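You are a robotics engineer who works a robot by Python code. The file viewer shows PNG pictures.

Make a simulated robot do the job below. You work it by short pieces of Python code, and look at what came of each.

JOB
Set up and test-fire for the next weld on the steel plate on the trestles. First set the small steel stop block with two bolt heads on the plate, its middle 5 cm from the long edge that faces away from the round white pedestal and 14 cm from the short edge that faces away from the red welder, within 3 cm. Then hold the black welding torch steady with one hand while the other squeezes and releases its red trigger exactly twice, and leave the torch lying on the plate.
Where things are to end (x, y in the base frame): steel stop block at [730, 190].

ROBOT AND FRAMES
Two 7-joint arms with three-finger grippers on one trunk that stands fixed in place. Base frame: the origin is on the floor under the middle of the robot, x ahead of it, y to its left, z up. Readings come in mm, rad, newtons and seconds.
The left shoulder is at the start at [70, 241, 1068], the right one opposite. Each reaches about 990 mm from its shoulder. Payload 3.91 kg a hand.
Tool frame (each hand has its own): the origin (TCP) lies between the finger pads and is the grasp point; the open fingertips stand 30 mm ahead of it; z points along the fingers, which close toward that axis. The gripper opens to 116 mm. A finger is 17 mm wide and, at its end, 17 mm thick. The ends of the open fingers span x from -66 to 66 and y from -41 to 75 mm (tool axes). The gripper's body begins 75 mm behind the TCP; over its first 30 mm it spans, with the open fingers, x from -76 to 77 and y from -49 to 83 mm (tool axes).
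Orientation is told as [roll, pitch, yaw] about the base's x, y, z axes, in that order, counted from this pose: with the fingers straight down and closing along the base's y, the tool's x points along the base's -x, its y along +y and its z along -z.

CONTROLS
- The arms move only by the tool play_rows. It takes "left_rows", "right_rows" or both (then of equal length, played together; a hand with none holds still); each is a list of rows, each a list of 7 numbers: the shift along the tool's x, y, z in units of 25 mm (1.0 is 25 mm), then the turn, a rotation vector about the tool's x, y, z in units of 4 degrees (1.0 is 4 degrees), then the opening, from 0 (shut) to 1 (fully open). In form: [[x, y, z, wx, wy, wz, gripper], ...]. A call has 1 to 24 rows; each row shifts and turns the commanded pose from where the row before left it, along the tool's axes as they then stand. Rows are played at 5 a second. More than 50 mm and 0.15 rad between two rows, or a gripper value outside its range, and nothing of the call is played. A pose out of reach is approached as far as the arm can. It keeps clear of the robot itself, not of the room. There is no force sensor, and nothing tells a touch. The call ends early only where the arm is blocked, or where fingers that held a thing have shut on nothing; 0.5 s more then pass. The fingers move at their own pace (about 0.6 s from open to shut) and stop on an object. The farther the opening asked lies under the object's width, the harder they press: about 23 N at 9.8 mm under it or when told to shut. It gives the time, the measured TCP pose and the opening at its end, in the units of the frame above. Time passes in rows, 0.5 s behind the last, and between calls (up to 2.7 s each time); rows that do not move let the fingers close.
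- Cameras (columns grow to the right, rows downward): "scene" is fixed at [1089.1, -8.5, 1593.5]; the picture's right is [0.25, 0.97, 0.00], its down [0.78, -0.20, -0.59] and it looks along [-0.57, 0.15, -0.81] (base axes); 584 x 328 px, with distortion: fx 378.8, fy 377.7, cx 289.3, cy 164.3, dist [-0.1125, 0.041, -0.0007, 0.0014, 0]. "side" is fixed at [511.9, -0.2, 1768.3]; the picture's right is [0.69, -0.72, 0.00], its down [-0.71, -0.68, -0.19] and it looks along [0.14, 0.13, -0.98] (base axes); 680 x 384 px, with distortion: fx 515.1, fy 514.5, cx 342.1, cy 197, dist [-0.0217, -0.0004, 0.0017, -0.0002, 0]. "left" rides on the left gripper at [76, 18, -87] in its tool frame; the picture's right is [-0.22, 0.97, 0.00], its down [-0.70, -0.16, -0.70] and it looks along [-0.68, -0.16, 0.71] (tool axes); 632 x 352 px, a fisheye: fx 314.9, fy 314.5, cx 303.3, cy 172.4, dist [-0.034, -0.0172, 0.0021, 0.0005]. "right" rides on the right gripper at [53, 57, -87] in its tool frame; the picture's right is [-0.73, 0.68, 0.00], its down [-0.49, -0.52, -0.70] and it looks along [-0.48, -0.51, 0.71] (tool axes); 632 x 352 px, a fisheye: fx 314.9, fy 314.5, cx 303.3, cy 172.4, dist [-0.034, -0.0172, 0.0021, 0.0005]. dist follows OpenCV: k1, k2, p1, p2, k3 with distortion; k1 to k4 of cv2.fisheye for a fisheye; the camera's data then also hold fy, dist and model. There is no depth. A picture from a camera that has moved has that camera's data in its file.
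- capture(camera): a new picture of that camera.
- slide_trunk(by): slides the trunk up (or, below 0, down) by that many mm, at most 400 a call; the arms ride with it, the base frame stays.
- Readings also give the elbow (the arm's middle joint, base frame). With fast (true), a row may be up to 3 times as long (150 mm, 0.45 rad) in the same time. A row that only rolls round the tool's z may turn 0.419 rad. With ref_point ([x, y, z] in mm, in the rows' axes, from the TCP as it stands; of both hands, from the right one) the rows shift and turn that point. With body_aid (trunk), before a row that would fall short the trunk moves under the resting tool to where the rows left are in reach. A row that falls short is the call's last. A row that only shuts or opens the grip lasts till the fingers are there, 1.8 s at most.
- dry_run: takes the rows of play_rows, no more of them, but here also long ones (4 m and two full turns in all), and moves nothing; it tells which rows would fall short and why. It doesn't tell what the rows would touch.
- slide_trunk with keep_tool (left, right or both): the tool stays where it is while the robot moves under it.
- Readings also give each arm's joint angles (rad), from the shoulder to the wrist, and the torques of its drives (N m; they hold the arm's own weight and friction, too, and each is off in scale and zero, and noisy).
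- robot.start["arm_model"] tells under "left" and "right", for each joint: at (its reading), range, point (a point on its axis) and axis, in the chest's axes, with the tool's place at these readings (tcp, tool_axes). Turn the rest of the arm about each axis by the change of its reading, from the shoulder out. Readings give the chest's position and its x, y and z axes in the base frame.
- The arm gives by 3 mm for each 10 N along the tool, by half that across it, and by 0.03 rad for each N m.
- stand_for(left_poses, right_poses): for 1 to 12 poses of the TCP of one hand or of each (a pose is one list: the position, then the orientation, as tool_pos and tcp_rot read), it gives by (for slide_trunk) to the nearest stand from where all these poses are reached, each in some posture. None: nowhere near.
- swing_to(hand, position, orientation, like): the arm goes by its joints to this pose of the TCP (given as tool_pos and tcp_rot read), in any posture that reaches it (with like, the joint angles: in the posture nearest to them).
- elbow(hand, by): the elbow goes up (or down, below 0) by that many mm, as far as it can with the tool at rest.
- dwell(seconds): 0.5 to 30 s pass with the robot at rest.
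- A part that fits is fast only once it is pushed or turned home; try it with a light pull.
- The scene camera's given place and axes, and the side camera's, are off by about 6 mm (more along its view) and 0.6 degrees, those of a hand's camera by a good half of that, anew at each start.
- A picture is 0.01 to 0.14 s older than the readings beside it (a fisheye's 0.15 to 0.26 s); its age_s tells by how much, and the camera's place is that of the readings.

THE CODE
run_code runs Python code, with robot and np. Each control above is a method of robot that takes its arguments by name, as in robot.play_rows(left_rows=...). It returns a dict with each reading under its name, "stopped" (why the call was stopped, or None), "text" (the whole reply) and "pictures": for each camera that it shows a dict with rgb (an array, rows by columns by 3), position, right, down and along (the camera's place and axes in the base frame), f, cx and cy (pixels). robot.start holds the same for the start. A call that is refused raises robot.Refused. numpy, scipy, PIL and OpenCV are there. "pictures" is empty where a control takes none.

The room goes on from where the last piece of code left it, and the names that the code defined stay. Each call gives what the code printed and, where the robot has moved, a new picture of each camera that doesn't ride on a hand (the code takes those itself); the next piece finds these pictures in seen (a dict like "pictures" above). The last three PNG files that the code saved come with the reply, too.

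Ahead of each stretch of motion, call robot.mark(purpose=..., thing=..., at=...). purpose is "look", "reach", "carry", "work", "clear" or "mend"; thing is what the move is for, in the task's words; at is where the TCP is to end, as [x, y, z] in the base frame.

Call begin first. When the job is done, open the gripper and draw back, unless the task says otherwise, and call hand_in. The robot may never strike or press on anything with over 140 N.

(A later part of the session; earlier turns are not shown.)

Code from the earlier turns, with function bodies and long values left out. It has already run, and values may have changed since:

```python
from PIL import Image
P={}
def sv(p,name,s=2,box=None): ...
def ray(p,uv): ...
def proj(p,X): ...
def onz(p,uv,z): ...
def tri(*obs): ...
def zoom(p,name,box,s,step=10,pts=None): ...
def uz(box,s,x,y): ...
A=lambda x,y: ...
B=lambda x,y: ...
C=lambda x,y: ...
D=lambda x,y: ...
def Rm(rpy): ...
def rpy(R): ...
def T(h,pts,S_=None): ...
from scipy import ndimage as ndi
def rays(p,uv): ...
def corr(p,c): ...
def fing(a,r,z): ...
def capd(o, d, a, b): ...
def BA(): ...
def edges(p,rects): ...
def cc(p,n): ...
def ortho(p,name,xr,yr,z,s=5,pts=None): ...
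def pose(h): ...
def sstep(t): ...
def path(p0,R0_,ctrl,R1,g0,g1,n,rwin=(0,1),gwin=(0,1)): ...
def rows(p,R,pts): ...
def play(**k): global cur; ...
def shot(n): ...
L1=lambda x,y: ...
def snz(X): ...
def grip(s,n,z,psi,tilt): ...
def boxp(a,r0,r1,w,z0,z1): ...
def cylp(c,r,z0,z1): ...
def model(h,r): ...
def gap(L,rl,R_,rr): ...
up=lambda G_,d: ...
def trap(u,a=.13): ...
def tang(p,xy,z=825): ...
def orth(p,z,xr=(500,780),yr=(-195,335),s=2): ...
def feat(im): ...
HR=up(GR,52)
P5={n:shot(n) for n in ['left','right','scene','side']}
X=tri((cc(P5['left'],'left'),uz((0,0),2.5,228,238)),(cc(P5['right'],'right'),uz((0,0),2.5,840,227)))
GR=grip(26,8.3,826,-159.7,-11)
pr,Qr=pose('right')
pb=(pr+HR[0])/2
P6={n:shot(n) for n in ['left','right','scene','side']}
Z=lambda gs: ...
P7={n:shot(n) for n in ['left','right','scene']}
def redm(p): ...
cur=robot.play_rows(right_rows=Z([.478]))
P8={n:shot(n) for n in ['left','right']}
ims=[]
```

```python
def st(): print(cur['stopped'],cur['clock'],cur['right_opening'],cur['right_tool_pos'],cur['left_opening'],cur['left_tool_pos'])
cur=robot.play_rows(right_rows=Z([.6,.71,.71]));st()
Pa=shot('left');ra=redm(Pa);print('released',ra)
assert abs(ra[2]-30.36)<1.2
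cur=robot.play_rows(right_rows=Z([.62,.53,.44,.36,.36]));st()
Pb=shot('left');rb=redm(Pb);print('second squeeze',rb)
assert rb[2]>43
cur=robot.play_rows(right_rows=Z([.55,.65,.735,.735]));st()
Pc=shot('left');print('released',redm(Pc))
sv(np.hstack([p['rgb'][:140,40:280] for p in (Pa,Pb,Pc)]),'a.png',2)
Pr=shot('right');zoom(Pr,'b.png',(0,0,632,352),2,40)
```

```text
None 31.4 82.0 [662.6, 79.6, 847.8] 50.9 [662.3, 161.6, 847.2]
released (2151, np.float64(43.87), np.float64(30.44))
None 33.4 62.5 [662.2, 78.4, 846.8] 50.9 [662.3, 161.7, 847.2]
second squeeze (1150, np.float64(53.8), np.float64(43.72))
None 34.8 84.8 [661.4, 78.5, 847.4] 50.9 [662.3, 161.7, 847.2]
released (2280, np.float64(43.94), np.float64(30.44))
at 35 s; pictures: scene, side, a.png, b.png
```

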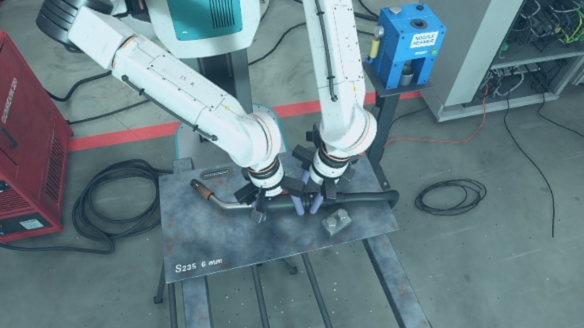

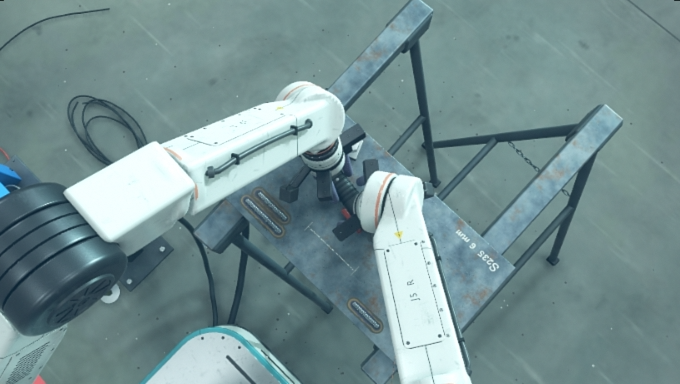

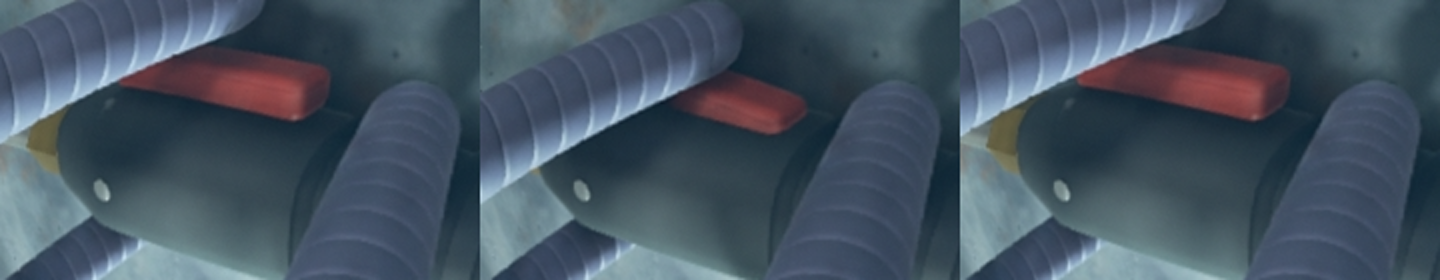

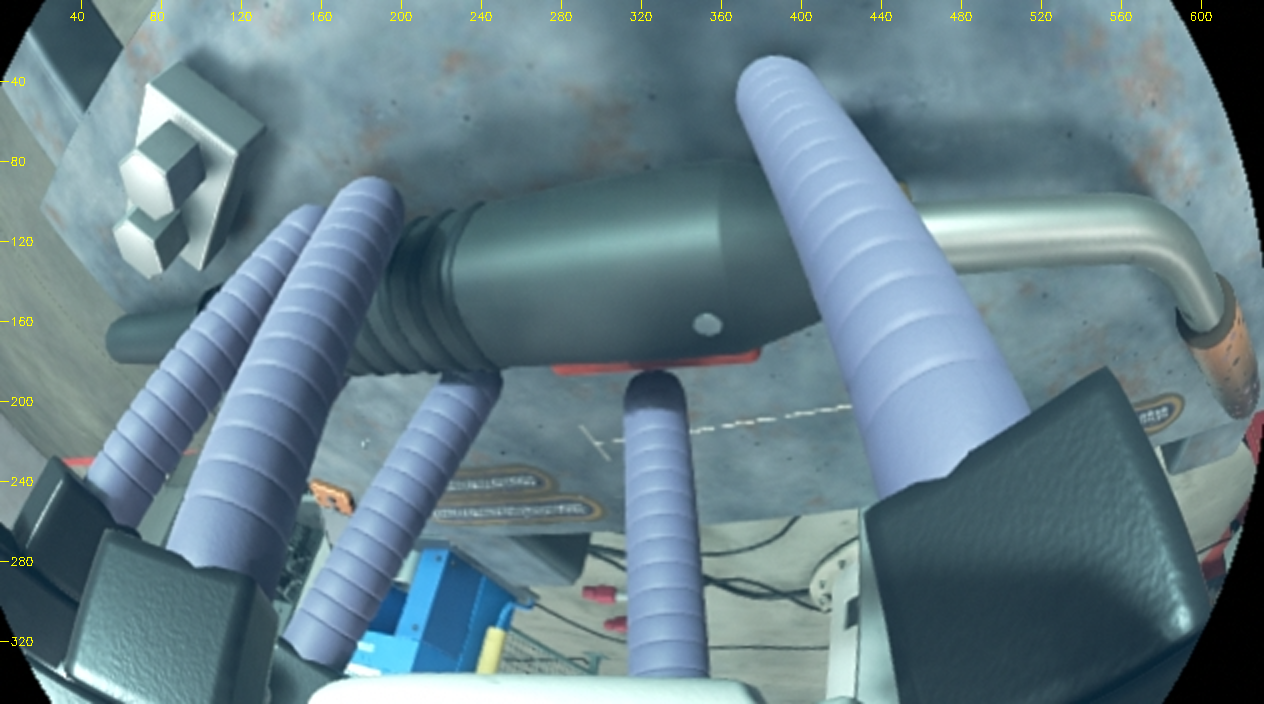

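```python
pl,Ql=pose('left');pr,Qr=pose('right')
eR=pr-170*Qr[:,2]+[-30,-70,0];eL=pl-170*Ql[:,2]+[-25,60,0]
ptsR=path(pr,Qr,[pr-90*Qr[:,2],pr-140*Qr[:,2],eR],Qr,.735,1,13,gwin=(.6,.95));ptsR+=[ptsR[-1]]*9
ptsL=[(pl,Ql,g) for g in (.32,.32,.32,.32,.42,.5,.58,.65,.65)]+path(pl,Ql,[pl-90*Ql[:,2],pl-140*Ql[:,2],eL],Ql,.65,1,13,gwin=(.6,.95))
rl=rows(pl,Ql,ptsL);rr=rows(pr,Qr,ptsR)
d=robot.dry_run(left_rows=rl,right_rows=rr)['text'];print(d);assert 'every row' in d
robot.mark(purpose='clear',thing='black welding torch',at=[float(v) for v in eL.round()])
play(left_rows=rl,right_rows=rr)
P9={n:shot(n) for n in ['left','right','scene','side']}
zoom(P9['scene'],'a.png',(150,130,410,290),6)
ortho(cc(P9['side'],'side'),'b.png',(600,800),(0,280),821)
ortho(cc(P9['scene'],'scene'),'d.png',(600,800),(0,280),821)
```

```text
every row is in reach
clock: 39.7
left_tool_pos: [642.4, 256.6, 1013.0]
left_tcp_rot: [-0.2, 0.091, 0.283]
left_opening: 115.4
left_joint angles: [2.627, 0.056, -0.099, 1.494, 0.632, -1.41, 0.489]
left_joint torques: [33.41, -1.68, 0.44, -11.78, 0.21, -0.21, -0.09]
left_elbow: [279.1, 266.2, 1376.4]
right_tool_pos: [627.8, -24.4, 1016.3]
right_tcp_rot: [-0.172, 0.095, -2.798]
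right_opening: 113.6
right_joint angles: [2.382, 0.305, 0.85, 1.515, 2.124, 1.361, 0.03]
right_joint torques: [33.86, 4.06, 10.77, -12.69, 0.08, -0.4, 0.15]
right_elbow: [331.4, -328.3, 1314.5]
left joints allow a turn about the tool's z of: [5.236, -2.618]
right joints allow a turn about the tool's z of: [3.316, -2.967]
trunk travel left (down, up): [-605.0, 235.0]
chest position: [4.4, 0.2, 1068.3]
chest axes: [[1.0, 0.0, -0.004], [0.0, 1.0, 0.0001], [0.004, -0.0001, 1.0]]
at 40 s; pictures: scene, side, a.png, b.png, d.png
```

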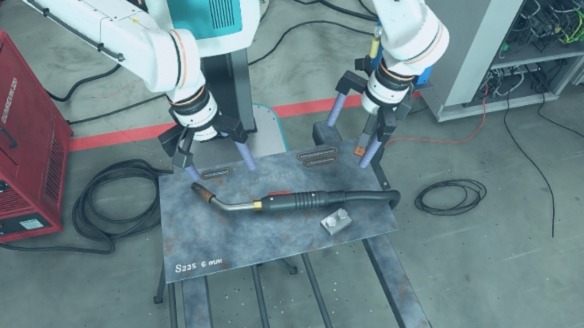

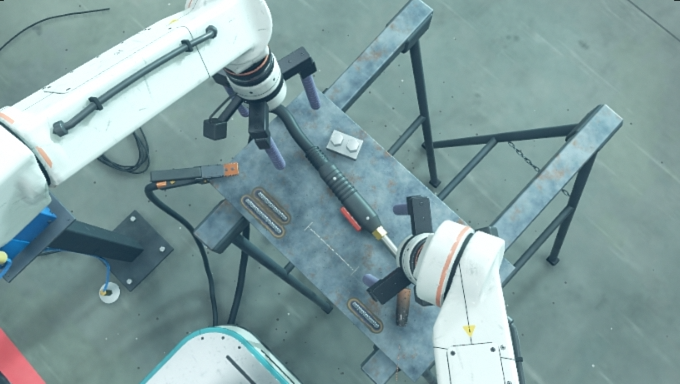

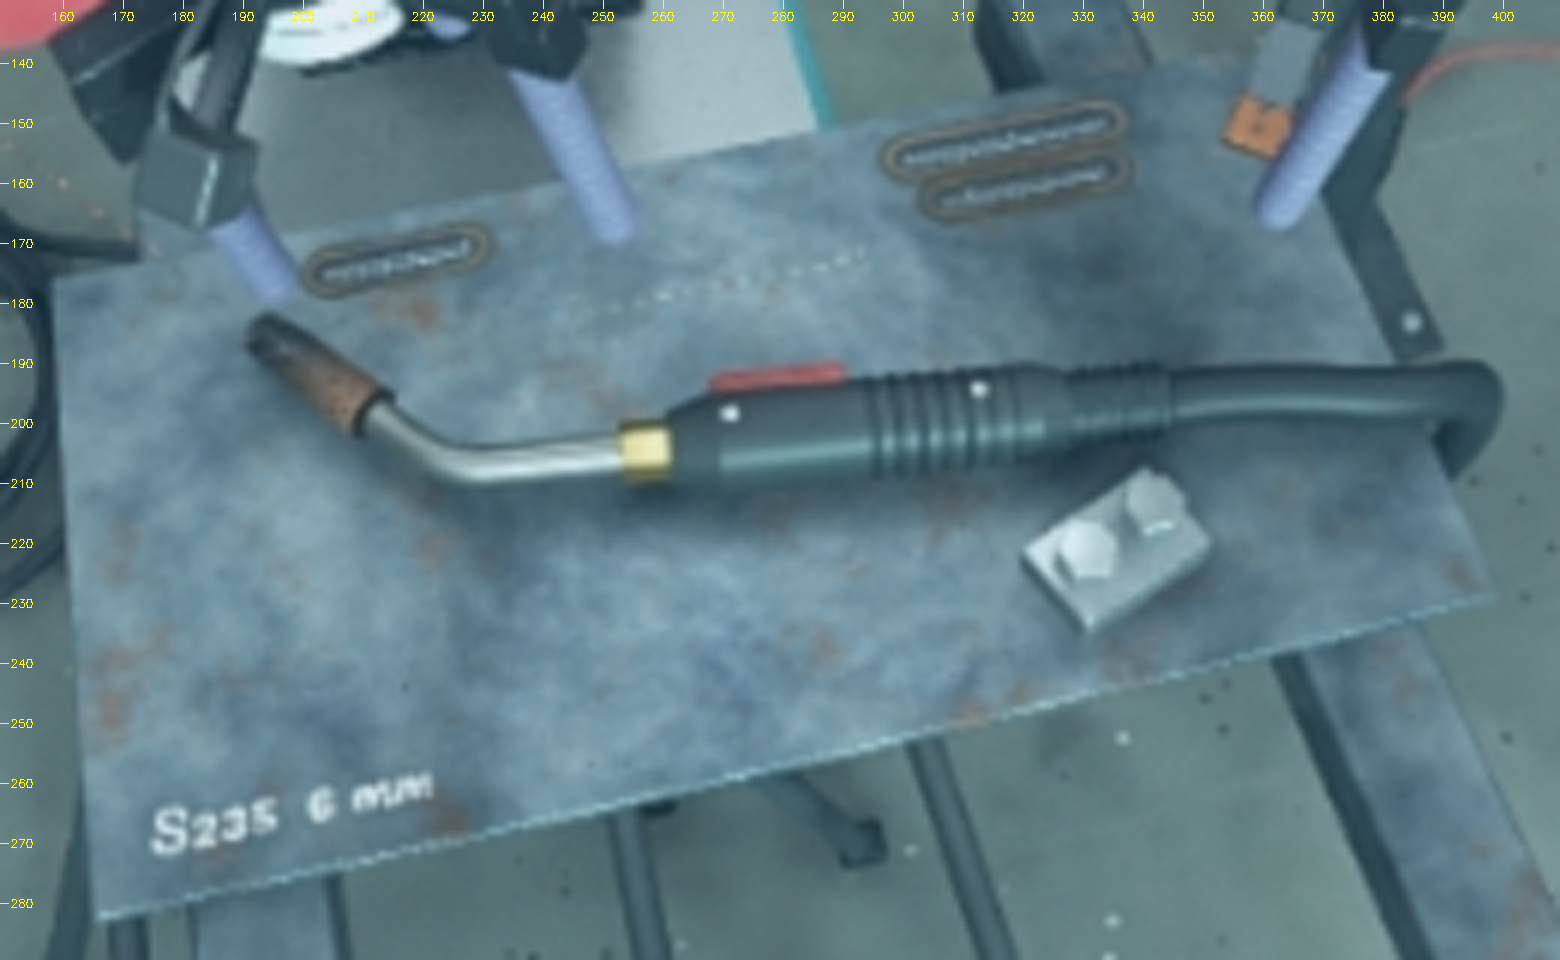

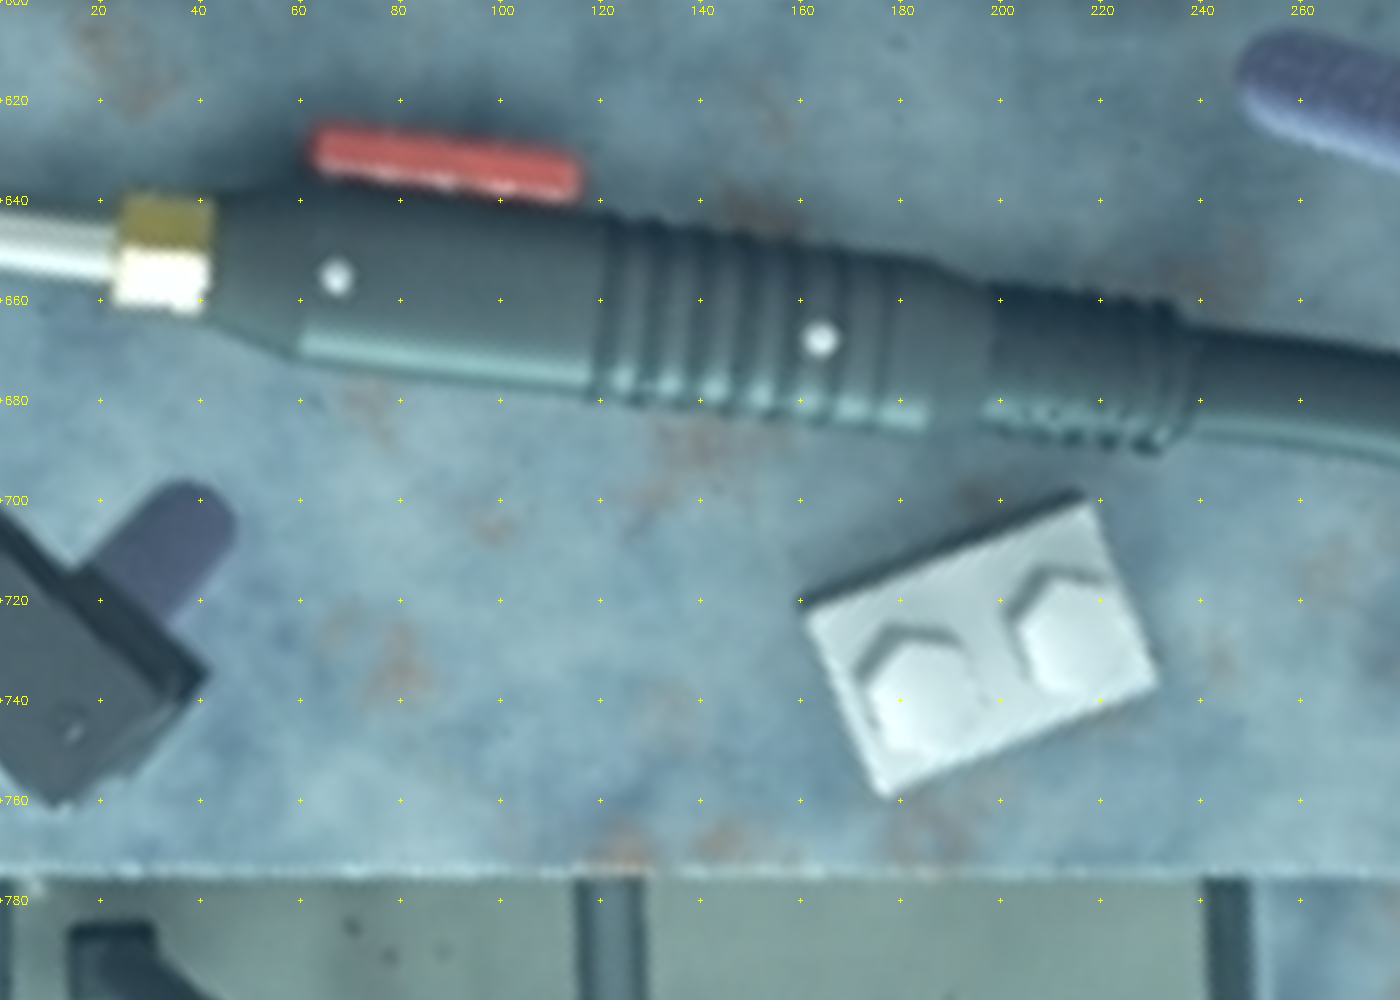

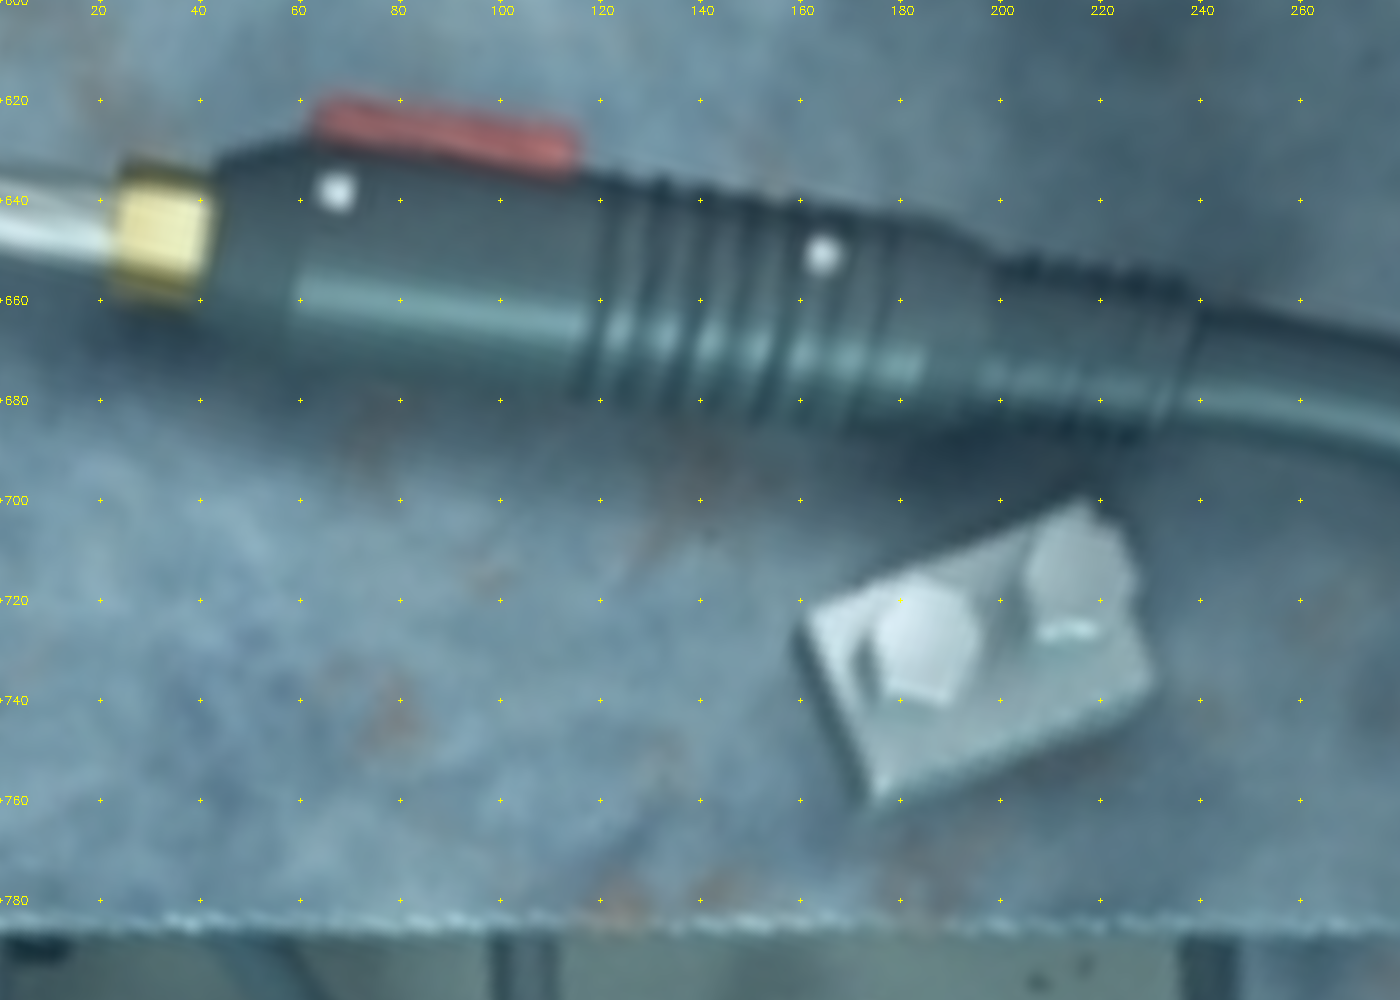

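```python
cur=robot.dwell(seconds=1.5)
P10={n:shot(n) for n in ['scene','side']}
def spot(p,u,v):
    a=p['rgb'][v-4:v+5,u-4:u+5].astype(float).mean(2);a=np.clip(a-(a.max()+np.median(a))/2,0,None);return np.array(ndi.center_of_mass(a))[::-1]+[u-4,v-4]
for p in(P9,P10):print(spot(p['scene'],271,198),spot(p['scene'],313,194))
sv(np.hstack([p['scene']['rgb'][120:210,120:215] for p in (P,P6,P7,P9,P10)]),'a.png',3.5)
```

```text
[271.399 198.487] [312.563 194.385]
[271.438 198.5  ] [312.568 194.386]
at 41 s; pictures: scene, side, a.png
```

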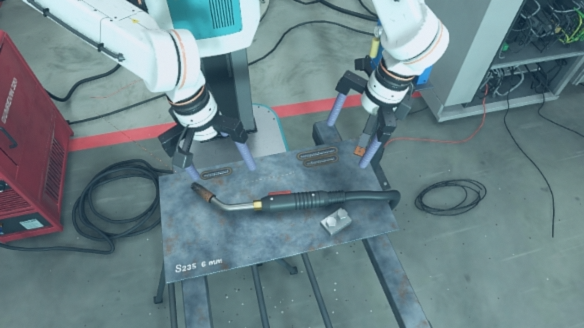

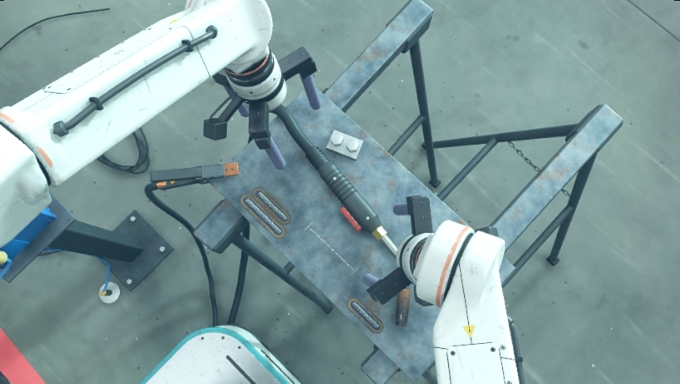

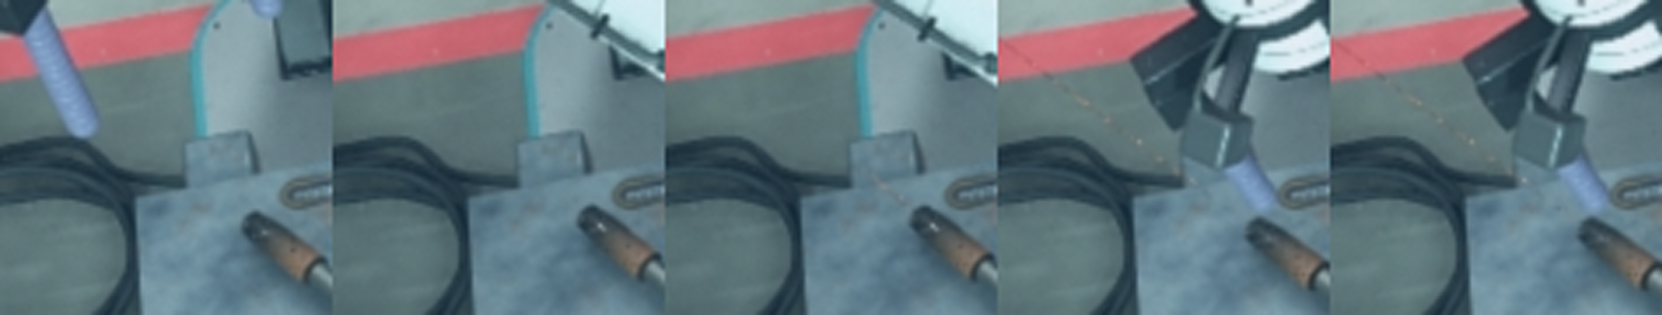

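```python
ims=[]
for p in (P6,P9,P10):
    ortho(cc(p['scene'],'scene'),'t.png',(240,620),(-380,-40),805,1.5);ims.append(np.array(Image.open('t.png')))
Image.fromarray(np.hstack(ims)).save('t.png')
sv(np.hstack([p['scene']['rgb'][95:200,80:205] for p in (P6,P9,P10)]),'a.png',4.5)
pr_=shot('right')
sv(np.hstack([P9['right']['rgb'][:,330:],pr_['rgb'][:,330:]]),'b.png',2.5)
```

```text
at 41 s; pictures: t.png, a.png, b.png
```

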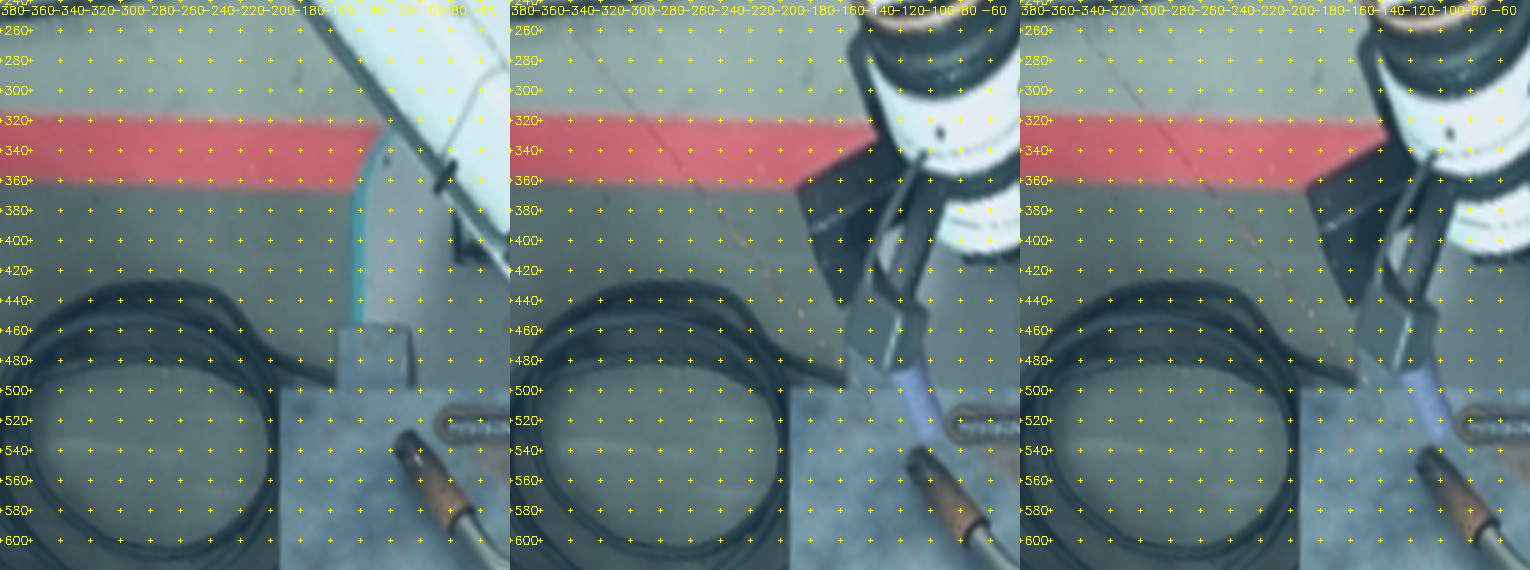

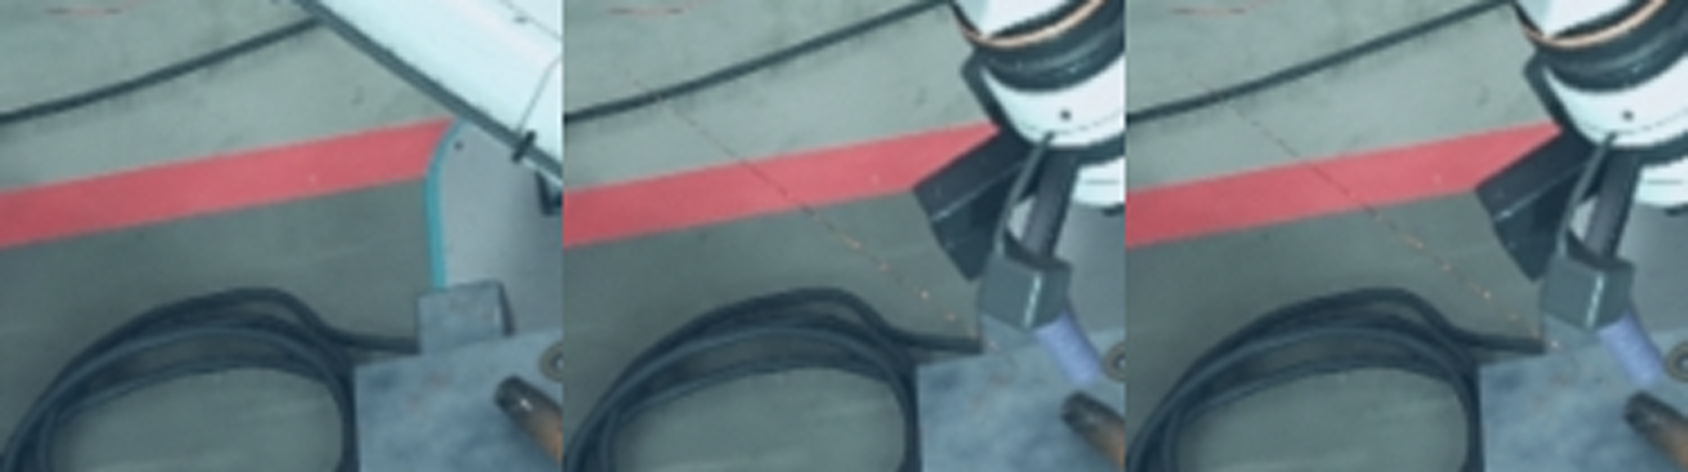

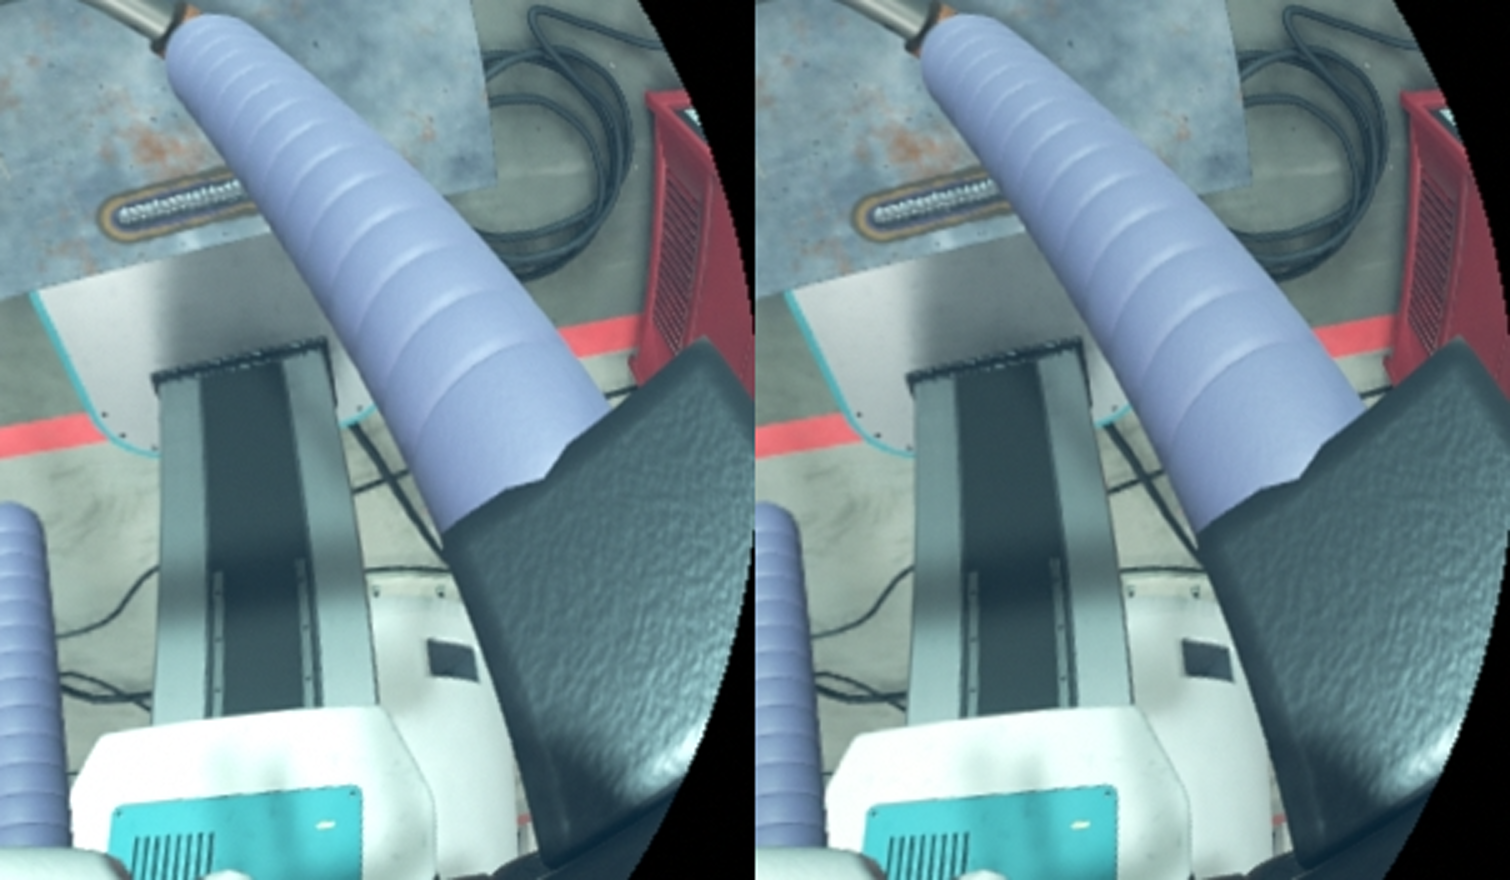

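Request:
hand_in()

```text
Handed in.
```

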